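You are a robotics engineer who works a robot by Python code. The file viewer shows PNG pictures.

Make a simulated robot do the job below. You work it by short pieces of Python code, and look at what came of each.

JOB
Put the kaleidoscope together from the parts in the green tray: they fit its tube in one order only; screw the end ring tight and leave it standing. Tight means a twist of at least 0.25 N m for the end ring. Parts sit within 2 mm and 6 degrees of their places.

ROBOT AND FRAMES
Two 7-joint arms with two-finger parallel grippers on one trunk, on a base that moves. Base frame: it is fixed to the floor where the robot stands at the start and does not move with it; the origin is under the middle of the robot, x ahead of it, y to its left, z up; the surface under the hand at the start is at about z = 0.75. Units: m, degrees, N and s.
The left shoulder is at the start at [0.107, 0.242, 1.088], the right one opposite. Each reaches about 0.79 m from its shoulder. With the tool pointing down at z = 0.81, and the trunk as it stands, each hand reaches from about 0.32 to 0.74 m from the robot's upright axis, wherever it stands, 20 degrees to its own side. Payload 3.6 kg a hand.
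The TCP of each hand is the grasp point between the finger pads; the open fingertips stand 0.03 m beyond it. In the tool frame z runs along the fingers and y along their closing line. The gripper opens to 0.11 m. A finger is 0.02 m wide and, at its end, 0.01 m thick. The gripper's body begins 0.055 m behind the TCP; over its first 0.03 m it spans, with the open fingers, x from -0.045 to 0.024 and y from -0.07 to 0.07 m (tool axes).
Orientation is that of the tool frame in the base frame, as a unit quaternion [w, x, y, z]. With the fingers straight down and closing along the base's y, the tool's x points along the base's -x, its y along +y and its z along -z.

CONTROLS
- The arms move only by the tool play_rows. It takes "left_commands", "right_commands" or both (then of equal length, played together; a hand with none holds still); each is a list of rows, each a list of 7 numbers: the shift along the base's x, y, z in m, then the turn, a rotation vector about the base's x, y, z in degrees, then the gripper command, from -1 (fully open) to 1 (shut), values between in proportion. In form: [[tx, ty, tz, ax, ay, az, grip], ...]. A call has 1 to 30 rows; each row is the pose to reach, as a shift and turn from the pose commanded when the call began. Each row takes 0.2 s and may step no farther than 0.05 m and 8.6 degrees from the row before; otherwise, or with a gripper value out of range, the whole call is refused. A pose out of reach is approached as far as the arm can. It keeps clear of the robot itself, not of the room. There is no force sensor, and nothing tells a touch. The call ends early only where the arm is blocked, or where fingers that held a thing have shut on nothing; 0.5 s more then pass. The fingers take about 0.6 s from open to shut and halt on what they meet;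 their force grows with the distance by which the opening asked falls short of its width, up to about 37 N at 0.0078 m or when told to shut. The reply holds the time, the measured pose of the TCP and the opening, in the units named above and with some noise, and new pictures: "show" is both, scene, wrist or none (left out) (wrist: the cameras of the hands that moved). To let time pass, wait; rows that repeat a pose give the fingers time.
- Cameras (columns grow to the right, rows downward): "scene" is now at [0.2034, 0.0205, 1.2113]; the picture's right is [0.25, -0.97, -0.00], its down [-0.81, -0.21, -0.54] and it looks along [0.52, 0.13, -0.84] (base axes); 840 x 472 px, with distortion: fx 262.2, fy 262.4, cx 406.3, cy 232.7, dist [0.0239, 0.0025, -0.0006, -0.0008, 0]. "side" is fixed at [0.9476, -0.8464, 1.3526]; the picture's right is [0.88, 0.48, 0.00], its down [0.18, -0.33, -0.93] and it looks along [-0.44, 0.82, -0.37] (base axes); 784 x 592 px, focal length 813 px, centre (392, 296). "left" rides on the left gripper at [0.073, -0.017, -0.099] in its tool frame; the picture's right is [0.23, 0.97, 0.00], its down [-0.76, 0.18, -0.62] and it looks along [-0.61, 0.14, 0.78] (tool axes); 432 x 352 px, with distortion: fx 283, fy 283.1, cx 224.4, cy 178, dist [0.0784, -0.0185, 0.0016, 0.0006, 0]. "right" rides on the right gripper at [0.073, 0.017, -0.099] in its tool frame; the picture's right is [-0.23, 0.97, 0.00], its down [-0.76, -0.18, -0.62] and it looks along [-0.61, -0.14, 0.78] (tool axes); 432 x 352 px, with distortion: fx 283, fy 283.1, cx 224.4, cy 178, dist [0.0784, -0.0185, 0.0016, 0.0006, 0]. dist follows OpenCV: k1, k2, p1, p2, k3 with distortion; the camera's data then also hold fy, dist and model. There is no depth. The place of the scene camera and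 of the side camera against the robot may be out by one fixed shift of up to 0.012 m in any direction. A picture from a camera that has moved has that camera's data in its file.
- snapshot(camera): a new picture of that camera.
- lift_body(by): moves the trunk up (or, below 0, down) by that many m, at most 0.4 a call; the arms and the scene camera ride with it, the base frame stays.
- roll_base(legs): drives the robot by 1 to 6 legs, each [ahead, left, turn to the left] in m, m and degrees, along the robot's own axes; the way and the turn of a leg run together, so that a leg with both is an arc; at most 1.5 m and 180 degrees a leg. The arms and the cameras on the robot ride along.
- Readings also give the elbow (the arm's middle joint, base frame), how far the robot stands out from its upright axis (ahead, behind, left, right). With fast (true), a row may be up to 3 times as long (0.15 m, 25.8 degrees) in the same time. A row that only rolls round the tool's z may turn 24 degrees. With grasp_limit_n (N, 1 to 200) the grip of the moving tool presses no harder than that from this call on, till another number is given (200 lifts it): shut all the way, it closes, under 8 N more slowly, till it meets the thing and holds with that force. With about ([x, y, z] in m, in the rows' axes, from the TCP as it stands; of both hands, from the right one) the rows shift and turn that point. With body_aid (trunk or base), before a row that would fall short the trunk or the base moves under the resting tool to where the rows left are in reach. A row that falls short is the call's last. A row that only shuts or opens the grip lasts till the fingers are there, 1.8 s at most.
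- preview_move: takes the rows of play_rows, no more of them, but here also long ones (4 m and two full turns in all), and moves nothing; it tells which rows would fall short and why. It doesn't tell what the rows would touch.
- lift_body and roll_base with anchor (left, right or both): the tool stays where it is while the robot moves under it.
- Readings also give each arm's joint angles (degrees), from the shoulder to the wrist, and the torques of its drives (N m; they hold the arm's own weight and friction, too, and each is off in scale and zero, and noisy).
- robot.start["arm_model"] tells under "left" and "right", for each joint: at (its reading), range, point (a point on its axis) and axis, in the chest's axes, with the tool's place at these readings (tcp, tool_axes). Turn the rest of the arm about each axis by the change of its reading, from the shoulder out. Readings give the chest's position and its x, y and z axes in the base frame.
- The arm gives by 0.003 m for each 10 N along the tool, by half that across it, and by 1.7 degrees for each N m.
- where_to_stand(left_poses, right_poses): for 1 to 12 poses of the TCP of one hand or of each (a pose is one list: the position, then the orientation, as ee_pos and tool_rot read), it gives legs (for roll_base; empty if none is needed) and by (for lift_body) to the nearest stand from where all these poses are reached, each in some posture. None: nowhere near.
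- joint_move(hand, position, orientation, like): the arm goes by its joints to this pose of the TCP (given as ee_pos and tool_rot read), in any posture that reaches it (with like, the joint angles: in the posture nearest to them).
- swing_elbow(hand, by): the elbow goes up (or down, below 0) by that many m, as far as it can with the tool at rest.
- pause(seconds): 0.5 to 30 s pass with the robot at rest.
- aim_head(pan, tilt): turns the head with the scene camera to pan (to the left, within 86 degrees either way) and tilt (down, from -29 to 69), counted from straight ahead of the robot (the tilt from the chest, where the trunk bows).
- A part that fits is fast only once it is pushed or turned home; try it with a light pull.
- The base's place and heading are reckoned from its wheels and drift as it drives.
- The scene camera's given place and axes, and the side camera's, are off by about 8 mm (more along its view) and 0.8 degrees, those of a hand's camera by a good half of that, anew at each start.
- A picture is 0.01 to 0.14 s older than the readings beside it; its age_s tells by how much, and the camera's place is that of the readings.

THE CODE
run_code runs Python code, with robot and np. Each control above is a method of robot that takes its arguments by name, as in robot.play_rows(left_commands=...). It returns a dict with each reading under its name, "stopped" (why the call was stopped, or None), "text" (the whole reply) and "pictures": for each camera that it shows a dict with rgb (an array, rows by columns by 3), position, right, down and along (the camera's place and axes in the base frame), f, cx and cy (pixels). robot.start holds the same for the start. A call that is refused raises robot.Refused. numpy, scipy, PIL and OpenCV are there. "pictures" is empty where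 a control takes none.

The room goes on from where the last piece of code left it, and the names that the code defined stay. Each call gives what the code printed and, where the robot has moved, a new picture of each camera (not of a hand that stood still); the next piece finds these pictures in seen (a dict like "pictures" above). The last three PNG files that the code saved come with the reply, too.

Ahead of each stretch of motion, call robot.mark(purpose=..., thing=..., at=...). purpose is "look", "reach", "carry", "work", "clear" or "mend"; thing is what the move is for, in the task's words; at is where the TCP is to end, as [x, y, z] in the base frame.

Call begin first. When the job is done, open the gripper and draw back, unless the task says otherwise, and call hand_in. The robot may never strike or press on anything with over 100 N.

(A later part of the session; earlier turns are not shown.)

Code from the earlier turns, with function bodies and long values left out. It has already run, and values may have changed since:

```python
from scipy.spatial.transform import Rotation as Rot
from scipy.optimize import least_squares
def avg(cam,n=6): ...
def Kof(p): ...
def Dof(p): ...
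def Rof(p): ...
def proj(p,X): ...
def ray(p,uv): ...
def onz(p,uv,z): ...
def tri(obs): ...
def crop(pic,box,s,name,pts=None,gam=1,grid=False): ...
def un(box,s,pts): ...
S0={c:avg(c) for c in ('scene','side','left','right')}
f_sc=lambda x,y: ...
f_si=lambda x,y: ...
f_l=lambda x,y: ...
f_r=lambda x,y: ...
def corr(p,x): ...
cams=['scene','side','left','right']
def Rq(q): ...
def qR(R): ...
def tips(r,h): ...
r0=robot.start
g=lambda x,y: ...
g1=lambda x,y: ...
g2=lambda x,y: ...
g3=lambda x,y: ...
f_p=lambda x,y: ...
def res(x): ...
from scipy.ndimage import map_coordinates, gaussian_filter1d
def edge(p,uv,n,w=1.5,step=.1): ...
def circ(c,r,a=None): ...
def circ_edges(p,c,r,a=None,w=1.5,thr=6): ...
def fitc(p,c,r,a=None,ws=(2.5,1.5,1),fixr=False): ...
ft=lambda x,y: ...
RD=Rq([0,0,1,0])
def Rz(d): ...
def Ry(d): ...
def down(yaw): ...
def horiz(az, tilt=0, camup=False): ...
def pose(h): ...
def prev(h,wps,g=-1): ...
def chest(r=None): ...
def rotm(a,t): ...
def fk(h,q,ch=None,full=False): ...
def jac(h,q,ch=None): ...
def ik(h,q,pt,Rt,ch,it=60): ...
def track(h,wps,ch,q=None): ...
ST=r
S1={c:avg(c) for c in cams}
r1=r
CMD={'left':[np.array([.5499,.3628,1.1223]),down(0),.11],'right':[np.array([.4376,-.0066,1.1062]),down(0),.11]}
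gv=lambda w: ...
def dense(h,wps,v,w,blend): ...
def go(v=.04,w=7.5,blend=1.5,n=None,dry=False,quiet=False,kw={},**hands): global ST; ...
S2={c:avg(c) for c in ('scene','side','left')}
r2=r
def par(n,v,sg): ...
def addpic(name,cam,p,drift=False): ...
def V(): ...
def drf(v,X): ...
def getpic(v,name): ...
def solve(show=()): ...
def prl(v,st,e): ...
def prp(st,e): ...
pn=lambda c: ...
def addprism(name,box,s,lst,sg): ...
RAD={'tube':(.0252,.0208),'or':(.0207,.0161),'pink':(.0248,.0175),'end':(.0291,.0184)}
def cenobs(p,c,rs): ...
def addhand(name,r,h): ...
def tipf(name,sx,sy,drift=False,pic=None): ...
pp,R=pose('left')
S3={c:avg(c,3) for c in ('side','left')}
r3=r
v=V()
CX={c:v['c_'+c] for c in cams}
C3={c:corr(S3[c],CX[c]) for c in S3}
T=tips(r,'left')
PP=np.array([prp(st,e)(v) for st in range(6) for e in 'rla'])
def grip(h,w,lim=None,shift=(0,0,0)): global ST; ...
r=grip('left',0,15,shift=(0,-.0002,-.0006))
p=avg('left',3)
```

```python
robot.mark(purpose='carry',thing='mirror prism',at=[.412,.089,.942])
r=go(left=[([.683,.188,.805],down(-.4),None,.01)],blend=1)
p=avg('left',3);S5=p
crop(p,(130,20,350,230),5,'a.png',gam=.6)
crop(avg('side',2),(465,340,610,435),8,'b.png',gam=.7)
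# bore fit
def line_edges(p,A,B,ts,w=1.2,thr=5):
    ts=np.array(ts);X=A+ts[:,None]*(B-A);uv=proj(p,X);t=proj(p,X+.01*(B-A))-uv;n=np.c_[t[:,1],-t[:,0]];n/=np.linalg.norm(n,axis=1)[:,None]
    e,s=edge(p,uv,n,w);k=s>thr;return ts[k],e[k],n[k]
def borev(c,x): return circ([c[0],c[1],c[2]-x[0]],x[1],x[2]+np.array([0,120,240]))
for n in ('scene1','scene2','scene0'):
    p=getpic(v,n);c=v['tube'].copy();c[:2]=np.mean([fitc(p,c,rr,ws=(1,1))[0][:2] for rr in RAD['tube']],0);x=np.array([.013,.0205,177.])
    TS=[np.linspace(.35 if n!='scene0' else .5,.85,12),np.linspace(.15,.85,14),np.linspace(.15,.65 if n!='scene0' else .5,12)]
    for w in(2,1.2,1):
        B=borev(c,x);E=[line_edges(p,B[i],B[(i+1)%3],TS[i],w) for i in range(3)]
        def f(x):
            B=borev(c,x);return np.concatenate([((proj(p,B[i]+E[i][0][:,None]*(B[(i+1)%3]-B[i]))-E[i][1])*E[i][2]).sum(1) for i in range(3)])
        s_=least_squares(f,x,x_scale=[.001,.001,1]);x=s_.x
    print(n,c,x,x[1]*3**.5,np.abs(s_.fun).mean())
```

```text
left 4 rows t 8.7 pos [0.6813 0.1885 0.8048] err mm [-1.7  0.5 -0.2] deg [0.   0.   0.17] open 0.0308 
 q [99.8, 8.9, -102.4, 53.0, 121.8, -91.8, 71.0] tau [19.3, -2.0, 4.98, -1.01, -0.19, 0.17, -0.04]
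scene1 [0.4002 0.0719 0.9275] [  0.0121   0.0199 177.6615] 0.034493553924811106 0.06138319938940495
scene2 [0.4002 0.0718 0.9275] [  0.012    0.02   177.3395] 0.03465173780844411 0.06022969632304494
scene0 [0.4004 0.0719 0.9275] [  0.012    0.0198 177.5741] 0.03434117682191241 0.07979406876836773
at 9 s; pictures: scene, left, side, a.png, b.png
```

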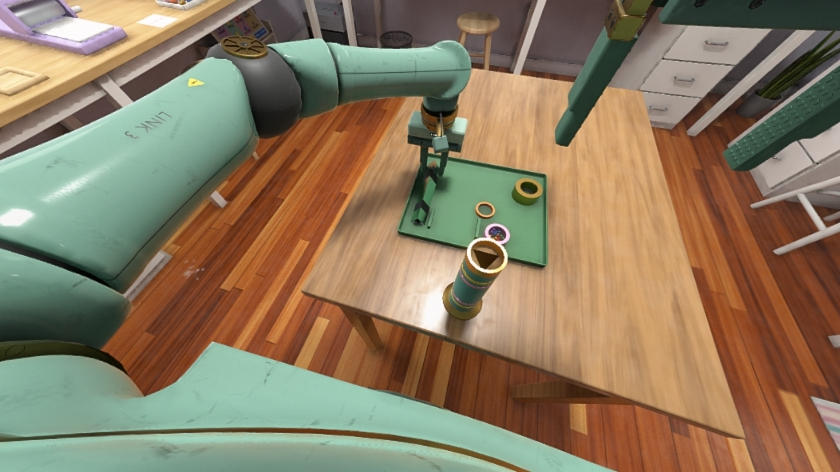

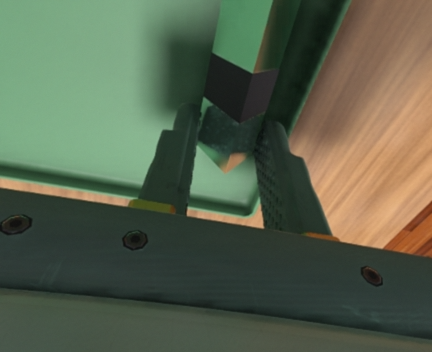

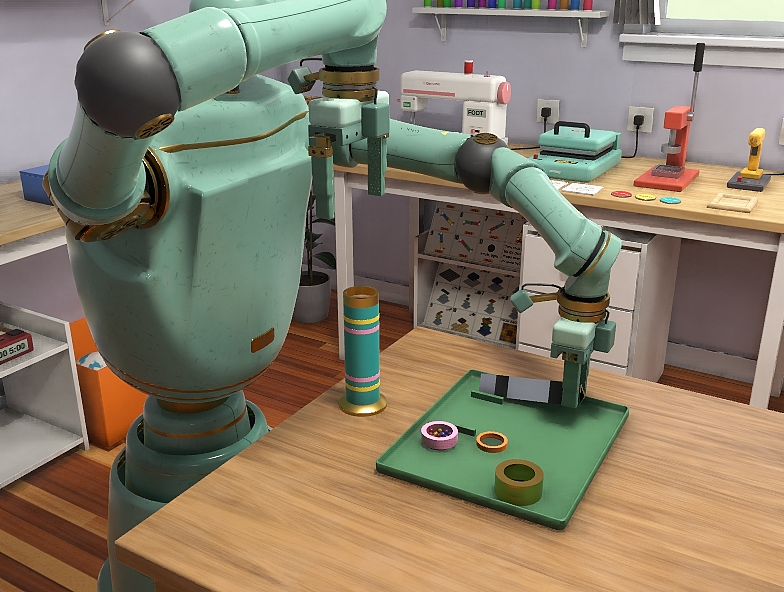

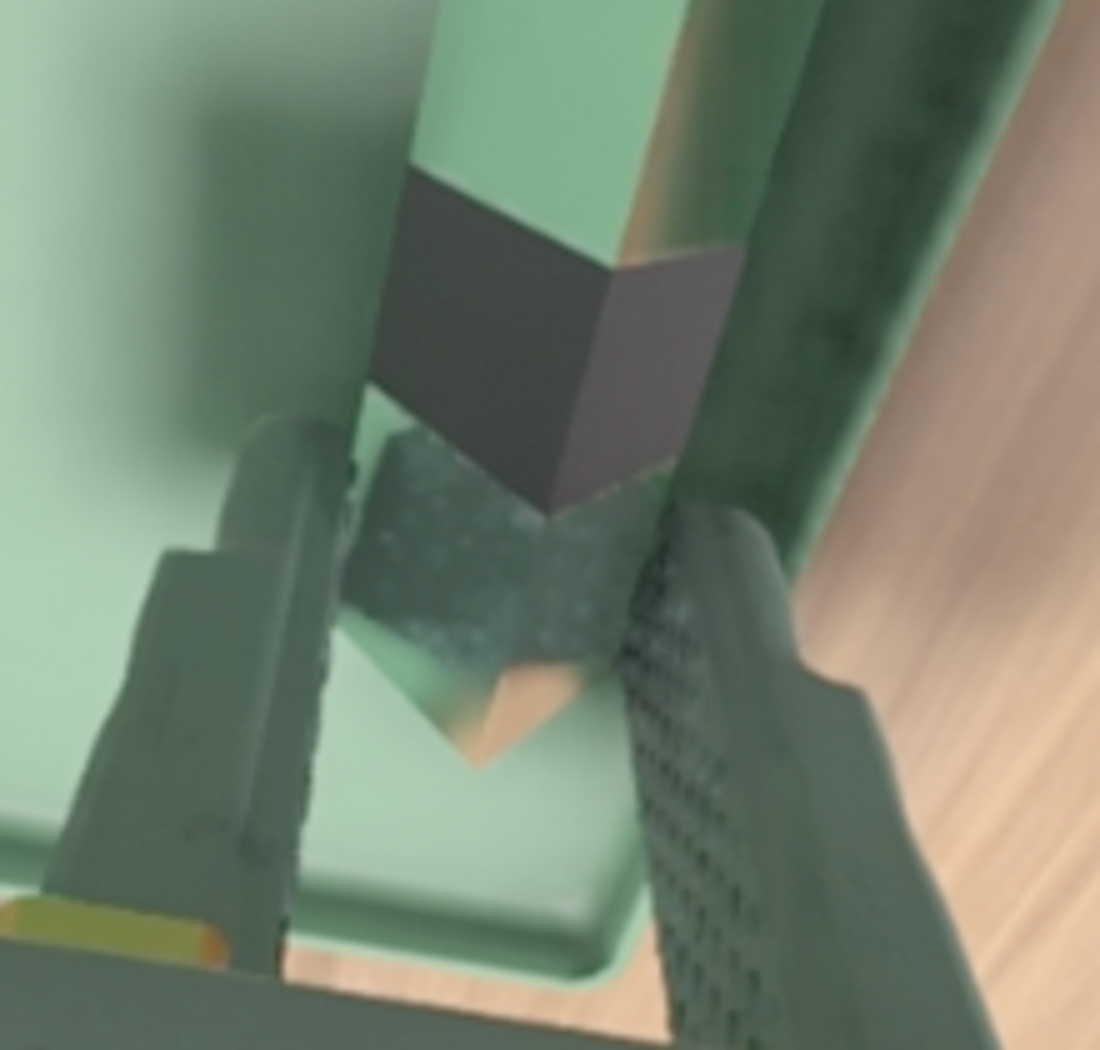

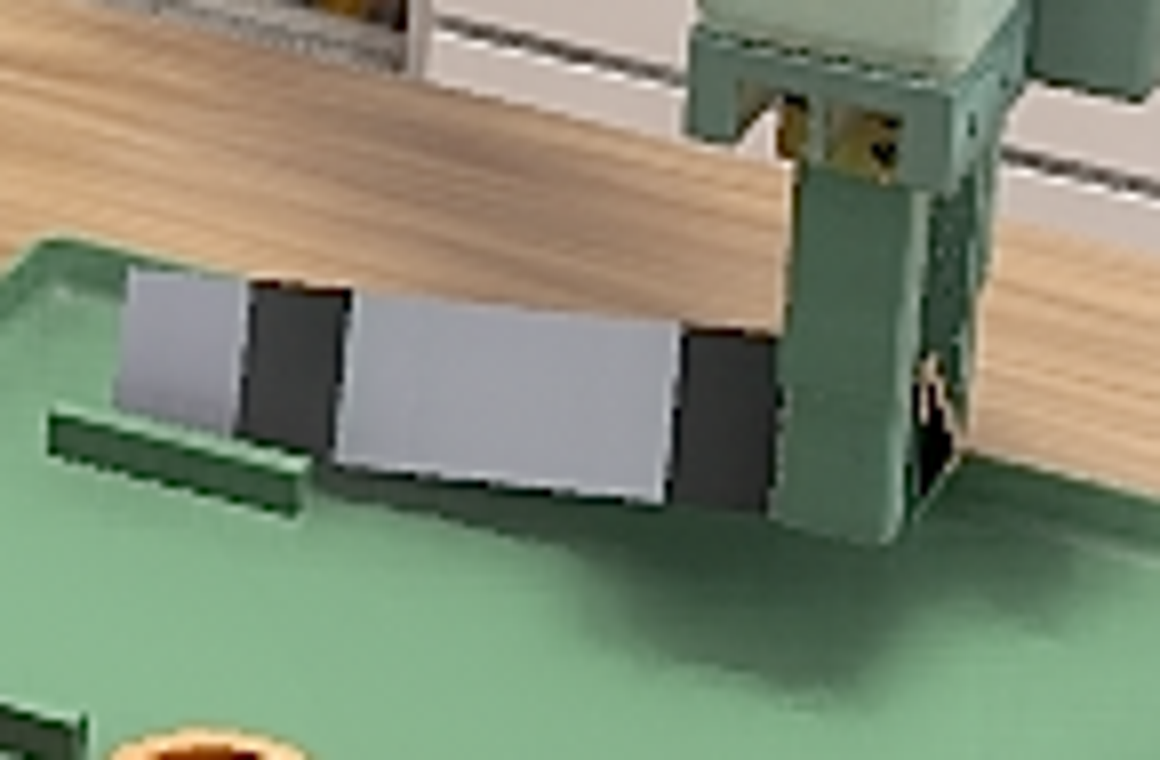

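```python
def intool(p,r,h):
    pp,R=np.array(r[h+'_ee_pos']),Rq(r[h+'_tool_rot']);q=dict(p);q['position']=R.inv().apply(p['position']-pp)
    for k in('right','down','along'): q[k]=R.inv().apply(p[k])
    return q
for pp_,rr in ((S0['left'],r0),(S1['left'],r1),(S2['left'],r2),(S3['left'],r3)):
    q=intool(pp_,rr,'left');print(q['position'],q['along'],q['right'])
for pp_,rr in ((S0['right'],r0),(S1['right'],r1)):
    q=intool(pp_,rr,'right');print(q['position'],q['along'],q['right'])
qs=[intool(pp_,rr,'left') for pp_,rr in ((S0['left'],r0),(S1['left'],r1),(S2['left'],r2),(S3['left'],r3))]
NOM={'left':{**qs[0],**{k:np.mean([q[k] for q in qs],0) for k in('position','right','down','along')}}}
TL=corr(NOM['left'],CX['left'])
def pnp(p,lst,box,s):
    X=np.array([prl(v,st,e)-[v['pd'][1],0,0] for st,e,_,_ in lst]);uv=un(box,s,[l[2:] for l in lst])
    s_=least_squares(lambda x:(proj(p,(Rot.from_rotvec(x[3:])*RD).apply(X)+x[:3])-uv).ravel(),[-.012,0,.03,0,0,0],x_scale=.001)
    print('far bottom edge in tool',s_.x[:3],np.degrees(s_.x[3:]),np.abs(s_.fun).max());return s_.x
pnp(TL,[(3,'r',403,180),(3,'a',600,350),(3,'l',754,262),(4,'r',362,398),(4,'a',532,580),(4,'l',679,470),(5,'a',464,803)],(130,20),5)
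pnp(TL,[(3,'r',410,177),(3,'a',607,347),(3,'l',759,262),(4,'r',367,396),(4,'a',538,577),(4,'l',684,468),(5,'a',469,800)],(130,20),5)
pnp(TL,[(3,'r',409,161),(3,'a',614,269),(3,'l',746,241),(4,'r',367,380),(4,'a',548,518),(4,'l',679,456),(5,'a',477,773)],(130,20),5)
```

```text
[ 0.074  -0.0155 -0.0994] [-0.6048  0.1411  0.7838] [0.2277 0.9738 0.0003]
[ 0.0736 -0.0155 -0.0976] [-0.6069  0.1417  0.782 ] [0.229  0.9734 0.0014]
[ 0.0742 -0.0172 -0.0994] [-0.6069  0.1434  0.7818] [ 0.226   0.9741 -0.0032]
[ 0.0736 -0.0178 -0.098 ] [-0.6078  0.1429  0.7812] [ 0.2265  0.974  -0.0019]
[ 0.072   0.0179 -0.098 ] [-0.6076 -0.1413  0.7816] [-0.2257  0.9742  0.0006]
[ 0.0734  0.0179 -0.0997] [-0.6063 -0.1419  0.7825] [-0.2286  0.9735 -0.0005]
far bottom edge in tool [-0.0118 -0.0007  0.0309] [-0.0337  0.8091  0.0478] 0.722686033176899
far bottom edge in tool [-0.0117 -0.0003  0.0313] [-0.0528  0.7028  0.2272] 0.6532235613358068
far bottom edge in tool [-0.0114 -0.0006  0.0303] [ 0.1748 -7.4448  0.2702] 0.7906579648566634
at 9 s; pictures: none, as the robot has not moved
```

```python
Gt=np.array([-.006,0,.030])
def arc(th,pitch,x0,Lg=.148):
    R=horiz(-.4,90-pitch);t=np.radians(th);return (np.array([x0+Lg*np.cos(t),.188,.754+Lg*np.sin(t)])-R.apply(Gt),R)
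print(arc(8.2,0,.5425)[0],CMD['left'][0])
go(left=[arc(20,6,.549),arc(32,13,.556),arc(45,20,.563),arc(60,30,.57),arc(75,45,.575),arc(90,60,.575)],dry=True)
r=go(left=[arc(20,6,.549),arc(32,13,.556),arc(45,20,.563)],v=.016,blend=1.2)
p=avg('left',3)
crop(p,(130,20,350,230),5,'a.png',gam=.6)
crop(avg('side',2),(465,290,610,435),7,'b.png',gam=.7)
```

```text
[0.683  0.188  0.8051] [0.683 0.188 0.805]
10 rows: every row is in reach
left 7 rows t 10.9 pos [0.6505 0.1879 0.8849] err mm [-1.3 -0.2  0.1] deg [-0.05 -0.04  0.04] open 0.0298 
 q [113.7, 21.8, -107.7, 90.3, 102.7, -81.2, 95.0] tau [18.28, -1.37, 6.73, -0.96, -0.38, 0.18, 0.01]
at 11 s; pictures: scene, left, side, a.png, b.png
```

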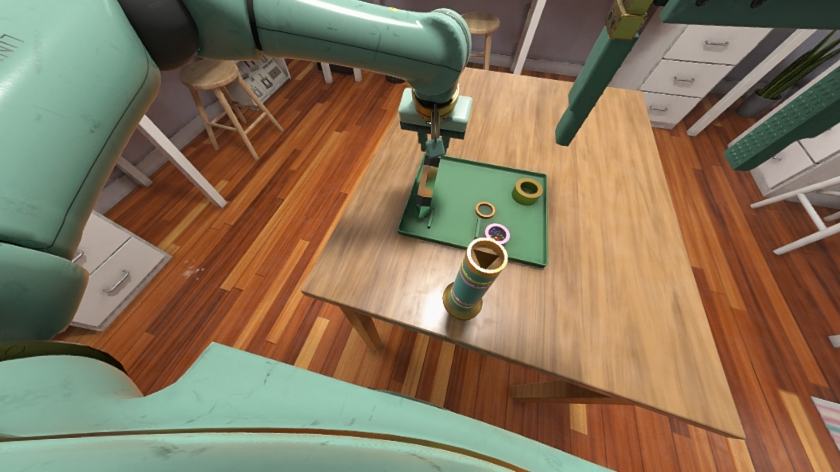

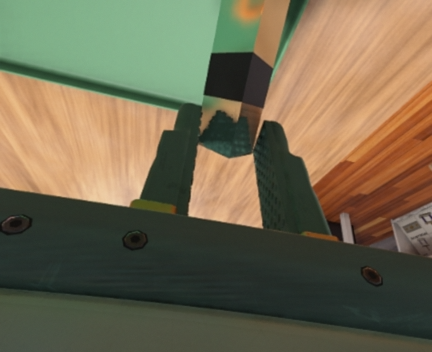

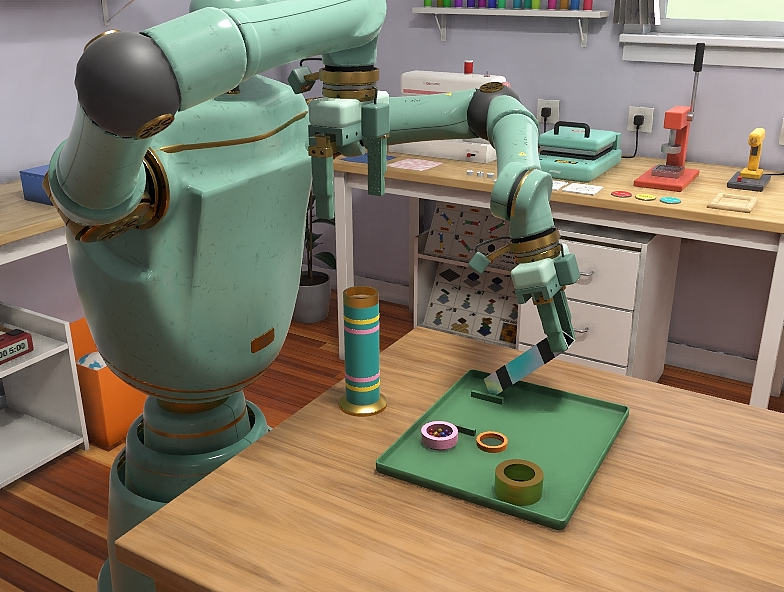

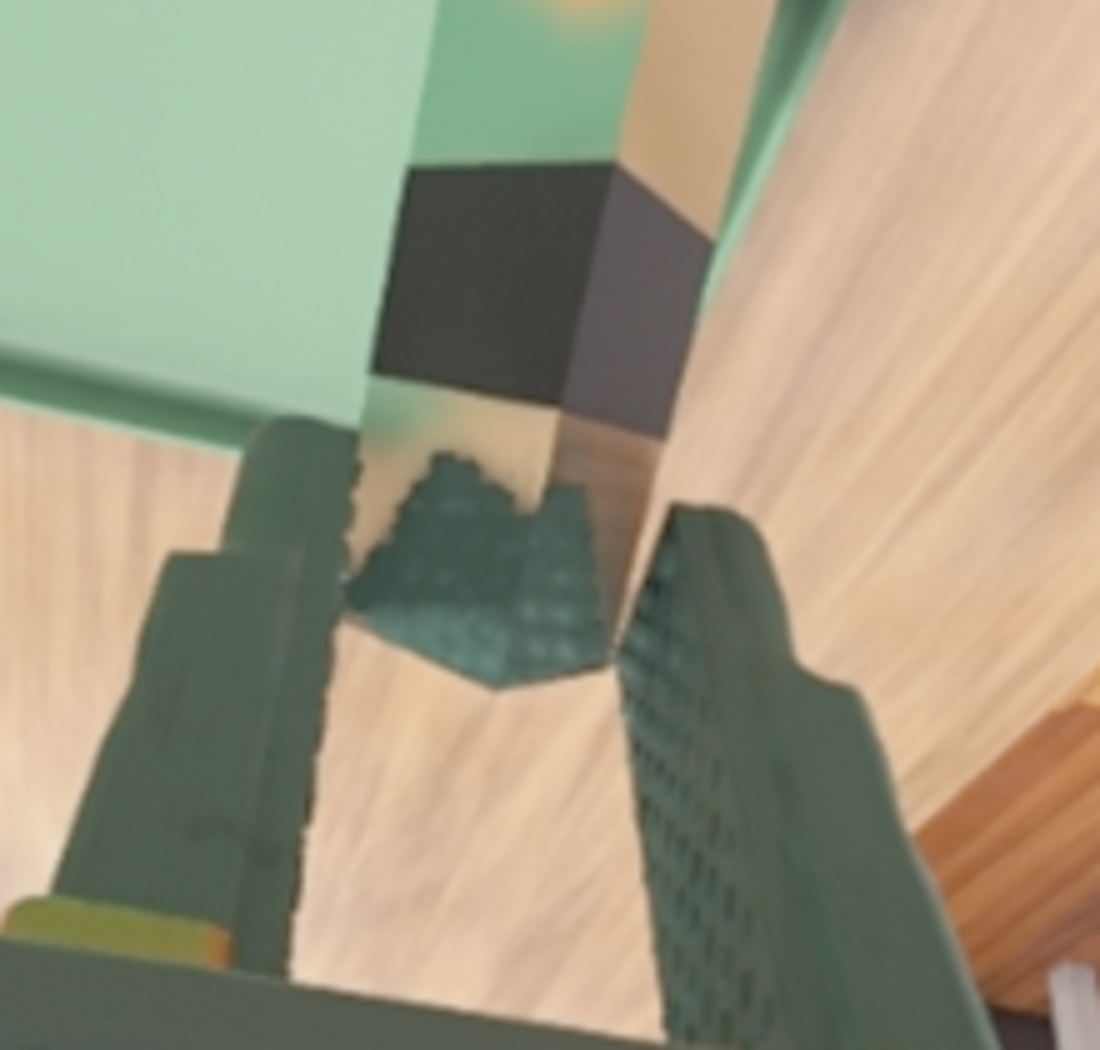

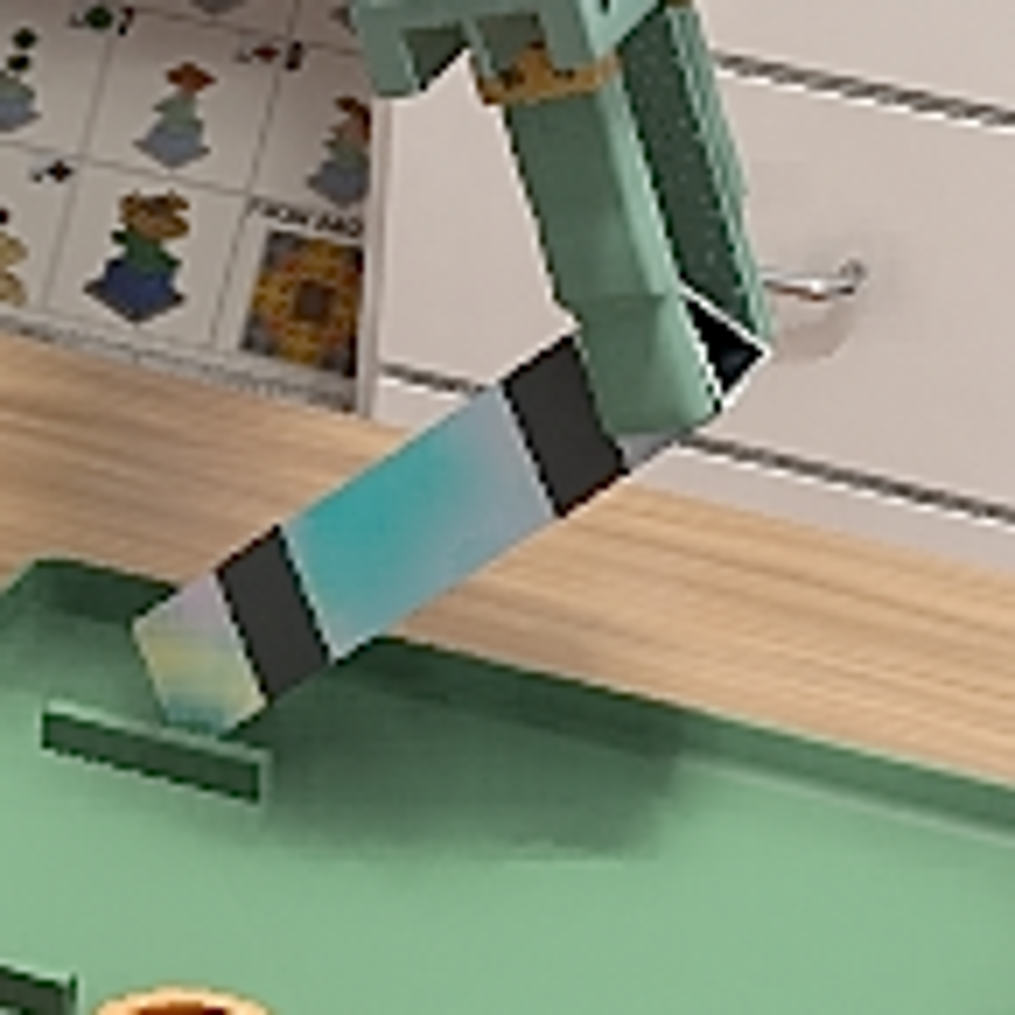

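```python
xh=pnp(TL,[(3,'r',407,168),(3,'a',616,158),(3,'l',716,241),(4,'r',369,372),(4,'a',560,408),(4,'l',667,443),(5,'a',497,690),(5,'l',612,662),(5,'r',340,612)],(130,20),5)
pp,R=CMD['left'][:2];Rp=R*Rot.from_rotvec(xh[3:])*RD;Ef=pp+R.apply(xh[:3]);print(Ef,Ef+Rp.apply([-.1536,0,0]),Rp.as_rotvec(degrees=True))
SIDE=corr(S0['side'],CX['side'])
def fitprism(obs,x0):
    # x: centre of the foot's end face, rotation of the prism frame
    off=np.array([-v['pd'][1],0,v['pd'][0]*.2887])
    def f(x): return np.concatenate([(proj(p,Rot.from_rotvec(x[3:]).apply(np.array([prl(v,st,e)-off for st,e,_,_ in lst]))+x[:3])-un(box,s,[l[2:] for l in lst])).ravel() for p,lst,box,s in obs])
    s_=least_squares(f,x0,x_scale=.001);Rp=Rot.from_rotvec(s_.x[3:])
    print('foot',s_.x[:3],'top',s_.x[:3]+Rp.apply([.1536,0,0]),'edge',s_.x[:3]+Rp.apply([0,0,-.009]),'rot',np.degrees(s_.x[3:]),'res',np.abs(s_.fun).max());return s_.x
fitprism([(SIDE,[(0,'a',130,622),(1,'a',214,571),(2,'a',280,523),(3,'a',500,383),(1,'r',268,705),(2,'r',333,661),(3,'r',560,518),(4,'r',630,472),(5,'r',718,412),(5,'l',771,350)],(465,290),7)],np.r_[.56,.188,.76,0,-.78,0])
```

```text
far bottom edge in tool [-0.0125  0.0003  0.033 ] [ -0.2709 -24.0306  -0.2571] 1.4877717880818295
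[0.6748 0.1882 0.8581] [0.5643 0.1885 0.7513] [  0.0723 -44.031   -0.0746]
foot [0.5563 0.1893 0.7597] top [0.666  0.1864 0.8672] edge [0.5626 0.1894 0.7533] rot [  1.1034 -44.3962  -0.7805] res 0.7372639305551729
at 11 s; pictures: none, as the robot has not moved
```

```python
W=[arc(56,30,.566),arc(67,41,.568),arc(78,51,.569,.1478),arc(90,63,.569,.1476)+(None,.012)]
go(left=W,v=.02,blend=1.2,dry=True)
r=go(left=W,v=.02,blend=1.2)
crop(avg('left',3),(130,20,350,230),5,'a.png',gam=.6)
S6={c:corr(avg(c,3),CX[c]) for c in('side','scene','right')}
crop(S6['side'],(455,270,555,415),7,'b.png',gam=.7)
crop(S6['scene'],(395,140,465,240),10,'c.png',gam=.7)
```

```text
9 rows: every row is in reach
left 9 rows t 12.9 pos [0.563  0.1885 0.9123] err mm [23.5  0.3  2.4] deg [-0.05  8.59  0.08] open 0.0043 
 q [118.1, 24.6, -118.4, 129.4, 64.5, -101.9, 149.3] tau [14.67, -0.95, 6.18, -0.37, -0.96, -0.3, 0.0]
STOPPED stopped in row 7 (left hand): the held thing left the tool; the commanded pose is now the measured one t: 12.9
left_ee_pos: [0.563, 0.1885, 0.9123]
left_tool_rot: [0.457, 0.002, 0.889, -0.002]
left_opening: 0.0043
left_joint angles: [118.1, 24.6, -118.4, 129.4, 64.5, -101.9, 149.3]
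left_joint torques: [14.67, -0.95, 6.18, -0.37, -0.96, -0.3, 0.0]
left_elbow: [0.4343, 0.449, 1.1478]
right_ee_pos: [0.4373, -0.0083, 1.107]
right_tool_rot: [-0.001, 0.0, 1.0, 0.0]
right_opening: 0.1102
right_joint angles: [139.2, 32.9, -89.6, 112.9, -95.0, 118.4, -137.9]
right_joint torques: [12.43, 0.28, 4.92, -2.65, -0.07, 0.08, 0.15]
right_elbow: [0.3734, -0.2857, 1.2481]
left joints allow a turn about the tool's z of: [340.0, -120.0]
trunk travel left (down, up): [-0.208, 0.555]
robot x, y, heading: [0.0394, 0.0999, -0.1]
stands out: [0.553, 0.313, 0.418, 0.445]
chest position: [0.1279, 0.1006, 1.095]
chest axes: [[0.97, 0.0002, -0.2431], [-0.0002, 1.0, 0.0001], [0.2431, -0.0001, 0.97]]
head pan, tilt: [14.4, 57.2]
stopped in row 7 (left hand): the held thing left the tool; the commanded pose is now the measured one
at 13 s; pictures: scene, left, side, a.png, b.png, c.png
```

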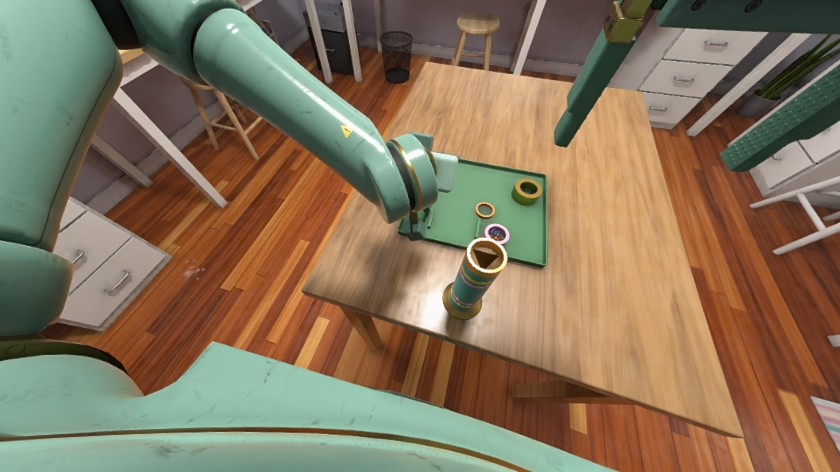

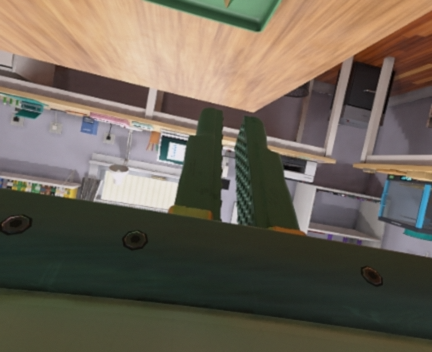

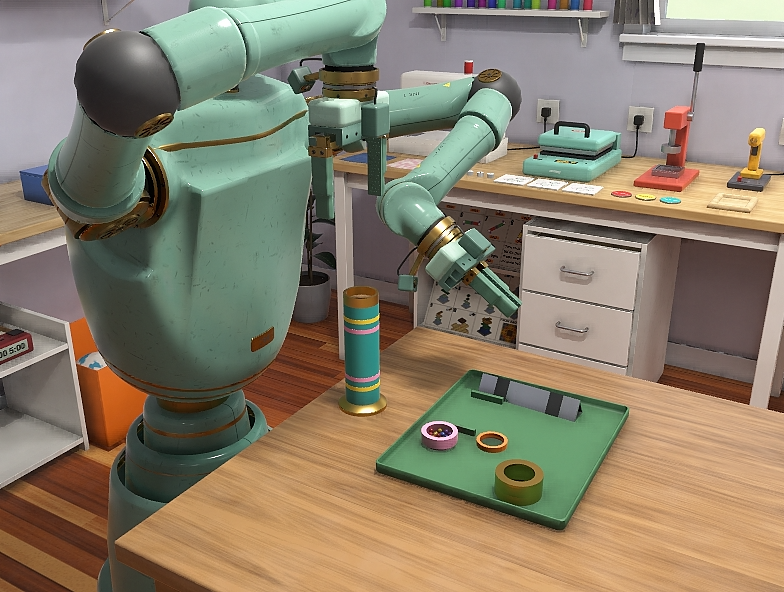

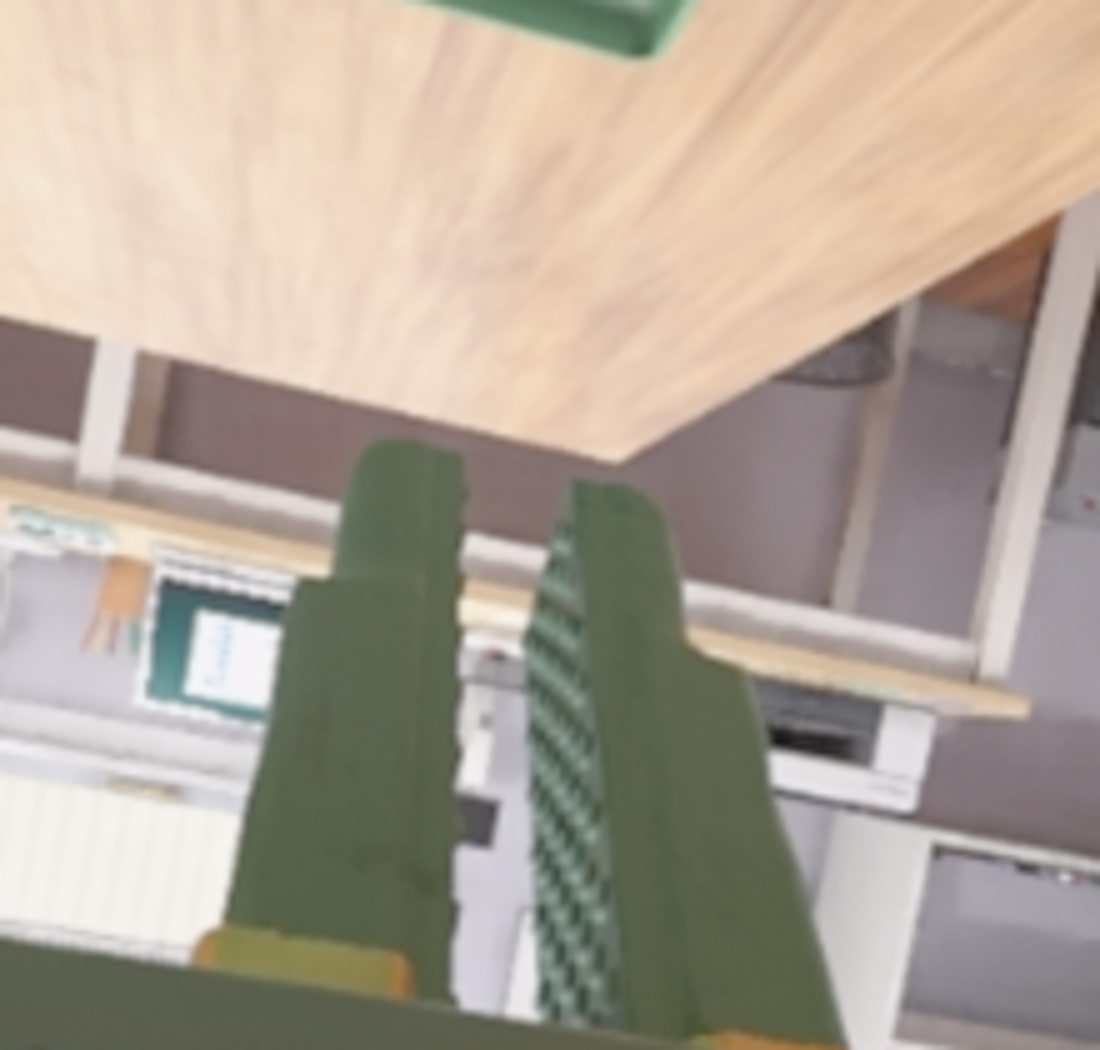

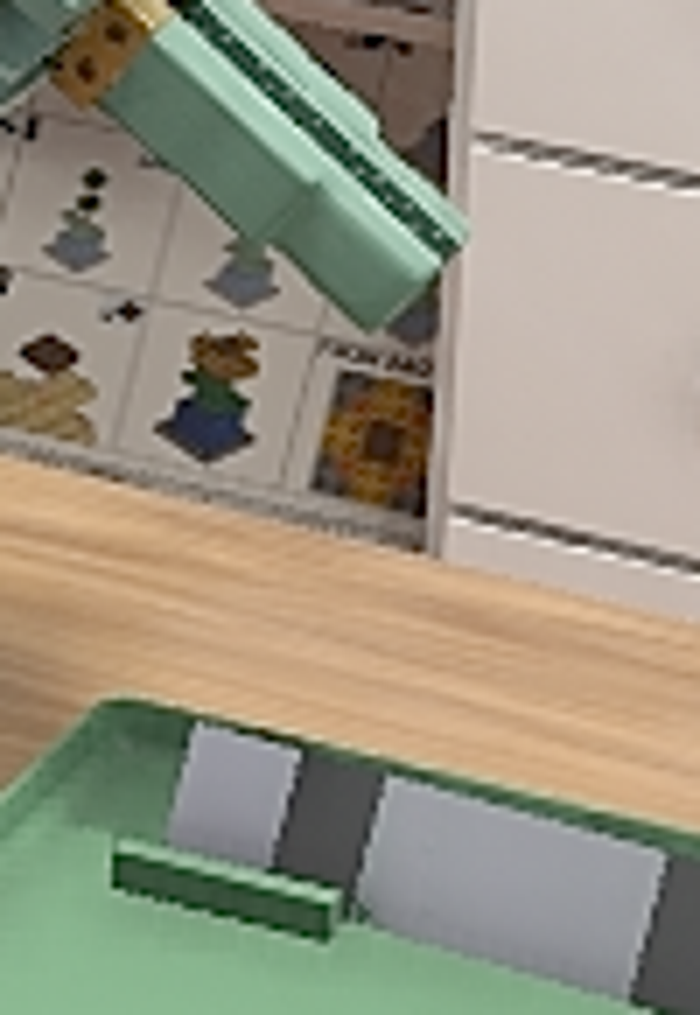

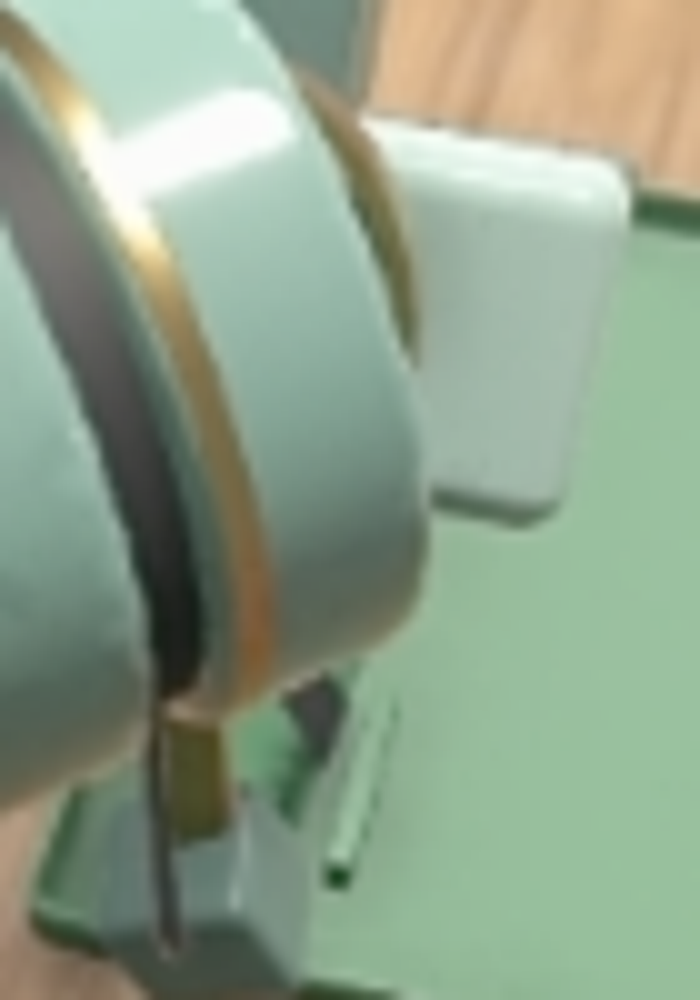

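```python
CMD['left']=[*pose('left'),0.0]
sc1=getpic(v,'scene1');print(onz(sc1,[[303,292],[425,62],[365,175]],.7505))
crop(S6['side'],(465,365,635,430),8,'a.png',proj(S6['side'],PP),gam=.8)
crop(S6['right'],(320,15,410,110),10,'b.png',proj(S6['right'],PP),gam=.8)
Rx=lambda d: Rot.from_euler('x',d,degrees=True)
Rset=Rx(-7)*down(-90);Rg=Rset*Rx(-30);print(Rg.as_matrix())
W=[([.617,.187,.82],down(0)),([.617,.187,.785],down(0)),([.617,.187,.805],down(0)),([.617,.244,.79],Rset),([.61,.18,.80],Rg),([.6,.18,.95],Rg),([.5,.15,1.09],horiz(-92.5,10)),([.40,.095,1.09],horiz(-92.5)),([.40,.095,.94],horiz(-92.5)),([.40,.085,.85],horiz(-92.5,20))]
track('left',W,chest());r_=prev('left',W)
```

```text
[[0.3384 0.3603 0.7505]
 [1.2245 0.3287 0.7505]
 [0.6504 0.3505 0.7505]]
[[-0.      0.866   0.5   ]
 [ 0.9925  0.0609 -0.1055]
 [-0.1219  0.4963 -0.8596]]
[0.617 0.187 0.82 ] [ 107.   17. -110.   78.  122.  -85.   84.] 0.0 0.0 elbow [0.45 0.41 1.1 ]
[0.617 0.187 0.785] [ 103.   16. -111.   76.  118.  -82.   83.] 0.0 0.0 elbow [0.45 0.4  1.07]
[0.617 0.187 0.805] [ 105.   17. -110.   78.  120.  -84.   84.] 0.0 0.0 elbow [0.45 0.41 1.09]
[0.617 0.244 0.79 ] [ 94.  30. -96.  83. 112. -87. -12.] 0.0 0.0 elbow [0.43 0.48 1.04]
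[0.61 0.18 0.8 ] [ 93.  29. -99. 104.  69. -80.  21.] 0.0 0.0 elbow [0.43 0.47 1.03]
[0.6  0.18 0.95] [110.  31. -93. 112.  94. -92.  23.] 0.0 0.0 elbow [0.43 0.48 1.12]
[0.5  0.15 1.09] [ 81.  49. -55. 117. 143. -50. -29.] 0.0 0.0 elbow [0.36 0.56 1.02]
[0.4   0.095 1.09 ] [ 81.  49. -65. 139. 114. -20. -18.] 0.0001 0.0001 elbow [0.36 0.56 1.01]
[0.4   0.095 0.94 ] [ 48.  45. -60. 130. 124. -29. -55.] 0.0 0.0 elbow [0.29 0.55 0.9 ]
[0.4   0.085 0.85 ] [ 60.  44. -78. 126.  94. -30. -28.] 0.0 0.0 elbow [0.32 0.54 0.92]
every row is in reach
at 13 s; pictures: scene, side, a.png, b.png
```

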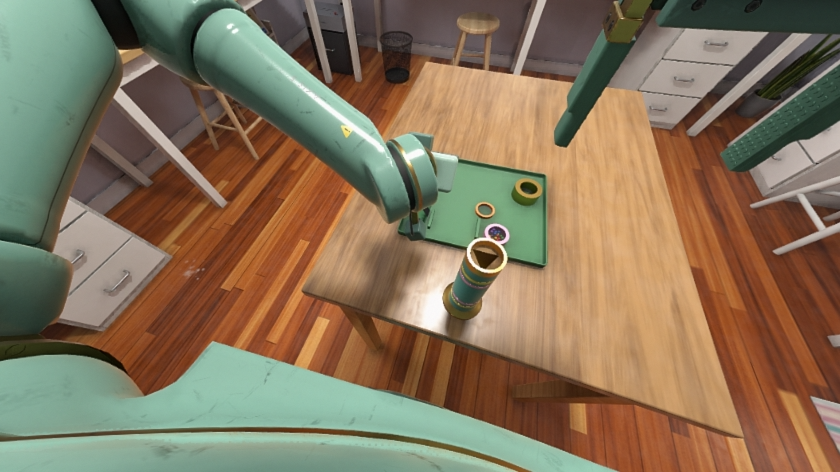

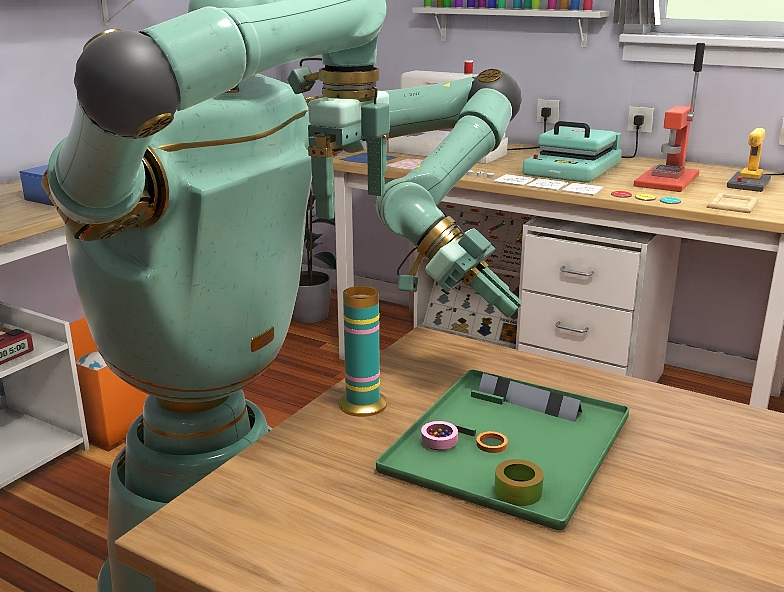

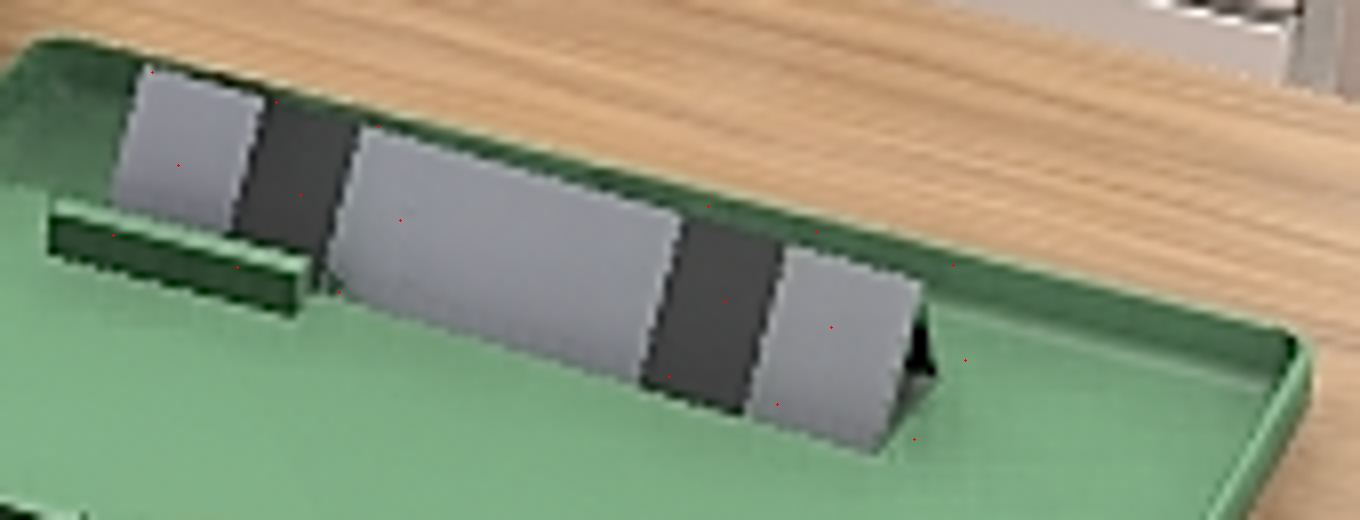

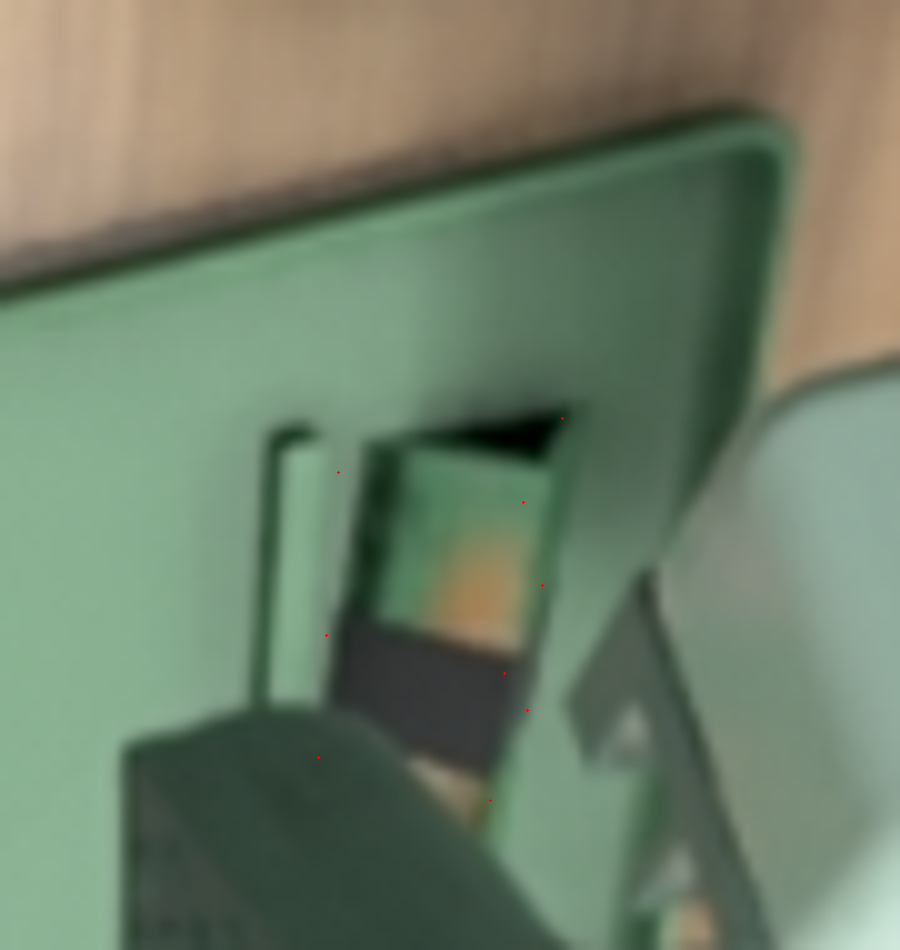

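```python
def fitflat(obs):
    def f(x): return np.concatenate([(proj(p,Rz(x[2]).apply(np.array([prl(v,st,e) for st,e,_,_ in lst]))+[x[0],x[1],.7536])-un(box,s,[l[2:] for l in lst])).ravel() for p,lst,box,s in obs])
    s_=least_squares(f,[.617,.187,-3]);print(s_.x,np.abs(s_.fun).max());return s_.x
x=fitflat([(SIDE,[(0,'a',146,63),(1,'a',266,98),(2,'a',362,124),(3,'a',684,216),(4,'a',788,245),(5,'a',924,284),(3,'r',637,384),(4,'r',743,416),(5,'r',876,457),(5,'l',944,378)],(465,365),8)])
robot.mark(purpose='mend',thing='mirror prism',at=[float(x[0]),float(x[1]),.785])
r=go(left=[([x[0]-.003,x[1],.85],horiz(x[2],85),.04),([x[0],x[1],.803],down(x[2]),.04,.02)],blend=1.2,w=8)
p=corr(avg('left',3),CX['left'])
PPn=Rz(x[2]).apply(np.array([prl(v,st,e) for st in range(6) for e in 'rla']))+[x[0],x[1],.7536]
crop(p,(130,0,350,230),5,'a.png',proj(p,PPn),gam=.6)
```

```text
[ 0.617   0.1861 -4.7533] 0.2824827007832482
left 10 rows t 15.5 pos [0.6166 0.1865 0.8018] err mm [-0.4  0.4 -1.2] deg [-0.22  0.24  0.28] open 0.039 
 q [104.5, 17.2, -109.5, 77.6, 119.4, -84.4, 79.1] tau [18.8, -0.94, 6.22, -0.5, -0.27, 0.33, 0.04]
at 15 s; pictures: scene, left, side, a.png
```

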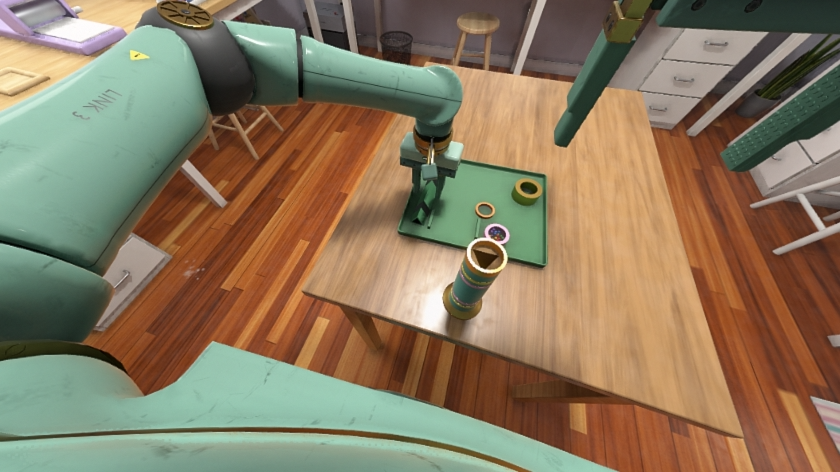

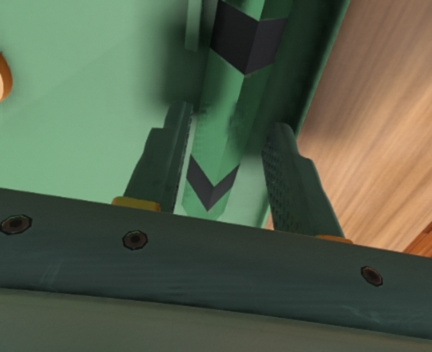

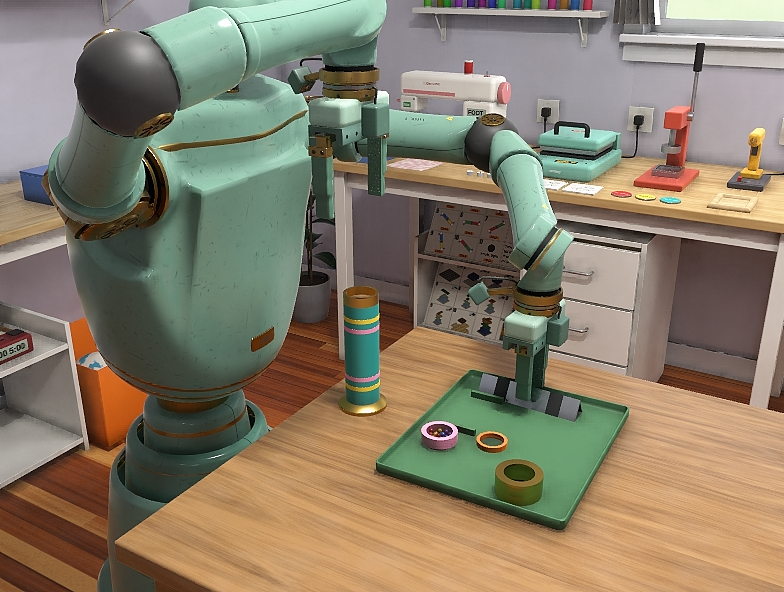

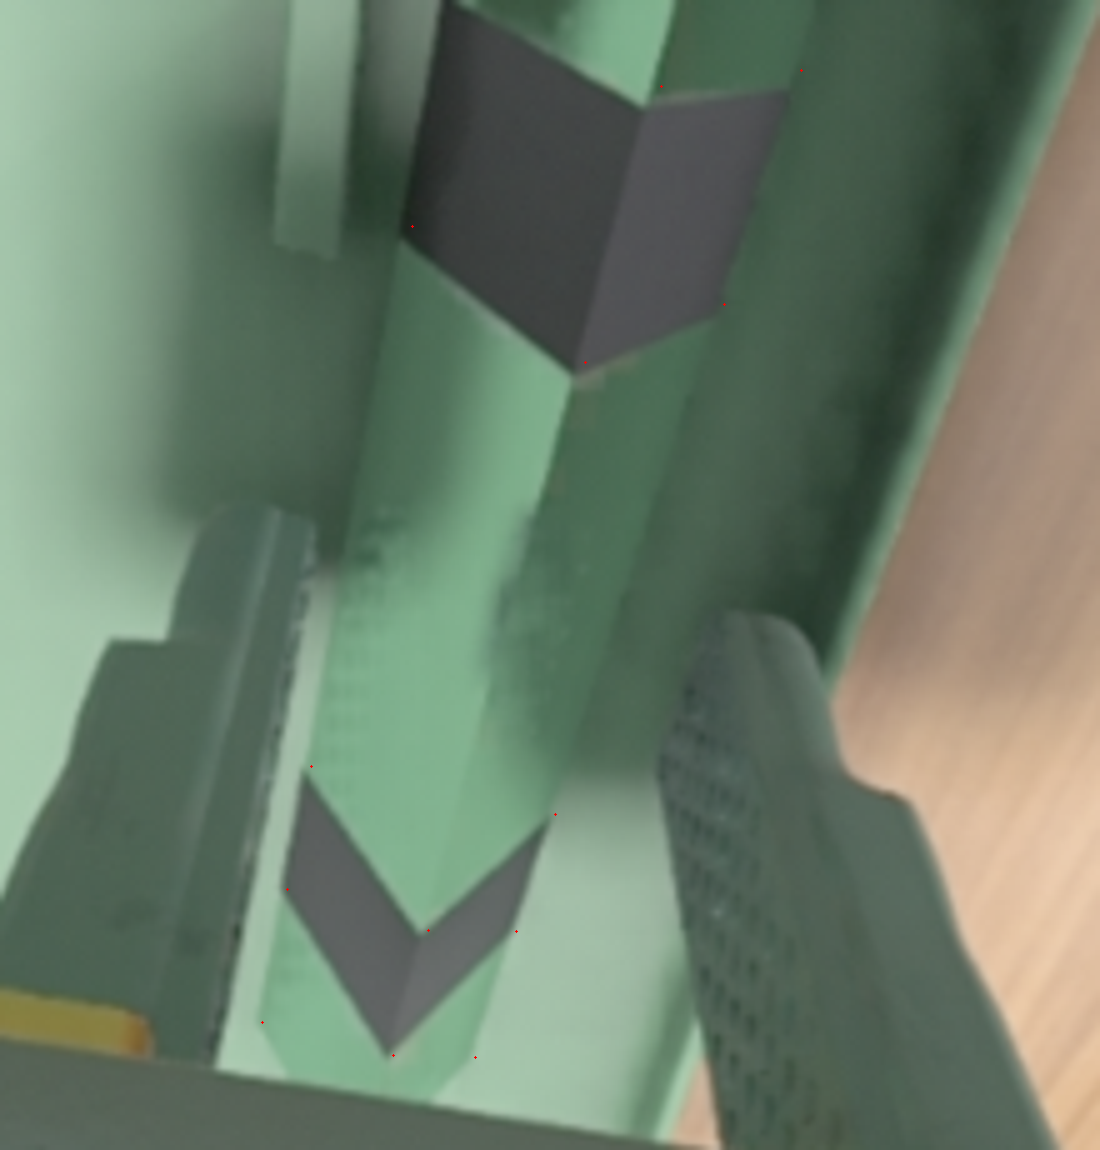

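```python
r=go(left=[([.6175,.1857,.7842],down(-4.8),.04,.009)],blend=1)
r=grip('left',0,12)
if r['left_opening']>.028:
    robot.mark(purpose='mend',thing='mirror prism',at=[.617,.2493,.7912])
    r=go(left=[([.6175,.1857,.80],down(-4.8),None,.012)],blend=.6)
crop(avg('left',2),(130,0,350,230),4,'a.png',gam=.6)
crop(avg('side',2),(465,340,610,435),8,'b.png',gam=.7)
```

```text
left 4 rows t 16.7 pos [0.6174 0.1857 0.7849] err mm [-0.1  0.   0.7] deg [-0.11  0.12  0.33] open 0.039 
 q [102.4, 16.5, -109.7, 76.1, 117.3, -82.8, 78.4] tau [17.83, -2.09, 5.58, -0.06, -0.01, 0.29, 0.08]
left t 17.7 [0.6172, 0.1855, 0.7848] open 0.0318 [102.4, 16.4, -109.8, 76.0, 117.4, -83.0, 78.4] [17.56, -1.64, 6.03, -1.15, -0.31, 0.43, -0.07] None
left 2 rows t 18.5 pos [0.6163 0.1852 0.7977] err mm [-1.2 -0.5 -2.3] deg [0.01 0.23 0.1 ] open 0.0318 
 q [104.9, 16.5, -110.9, 77.2, 119.6, -83.1, 78.7] tau [18.74, -1.09, 6.51, -0.95, -0.1, 0.17, 0.02]
at 19 s; pictures: scene, left, side, a.png, b.png
```

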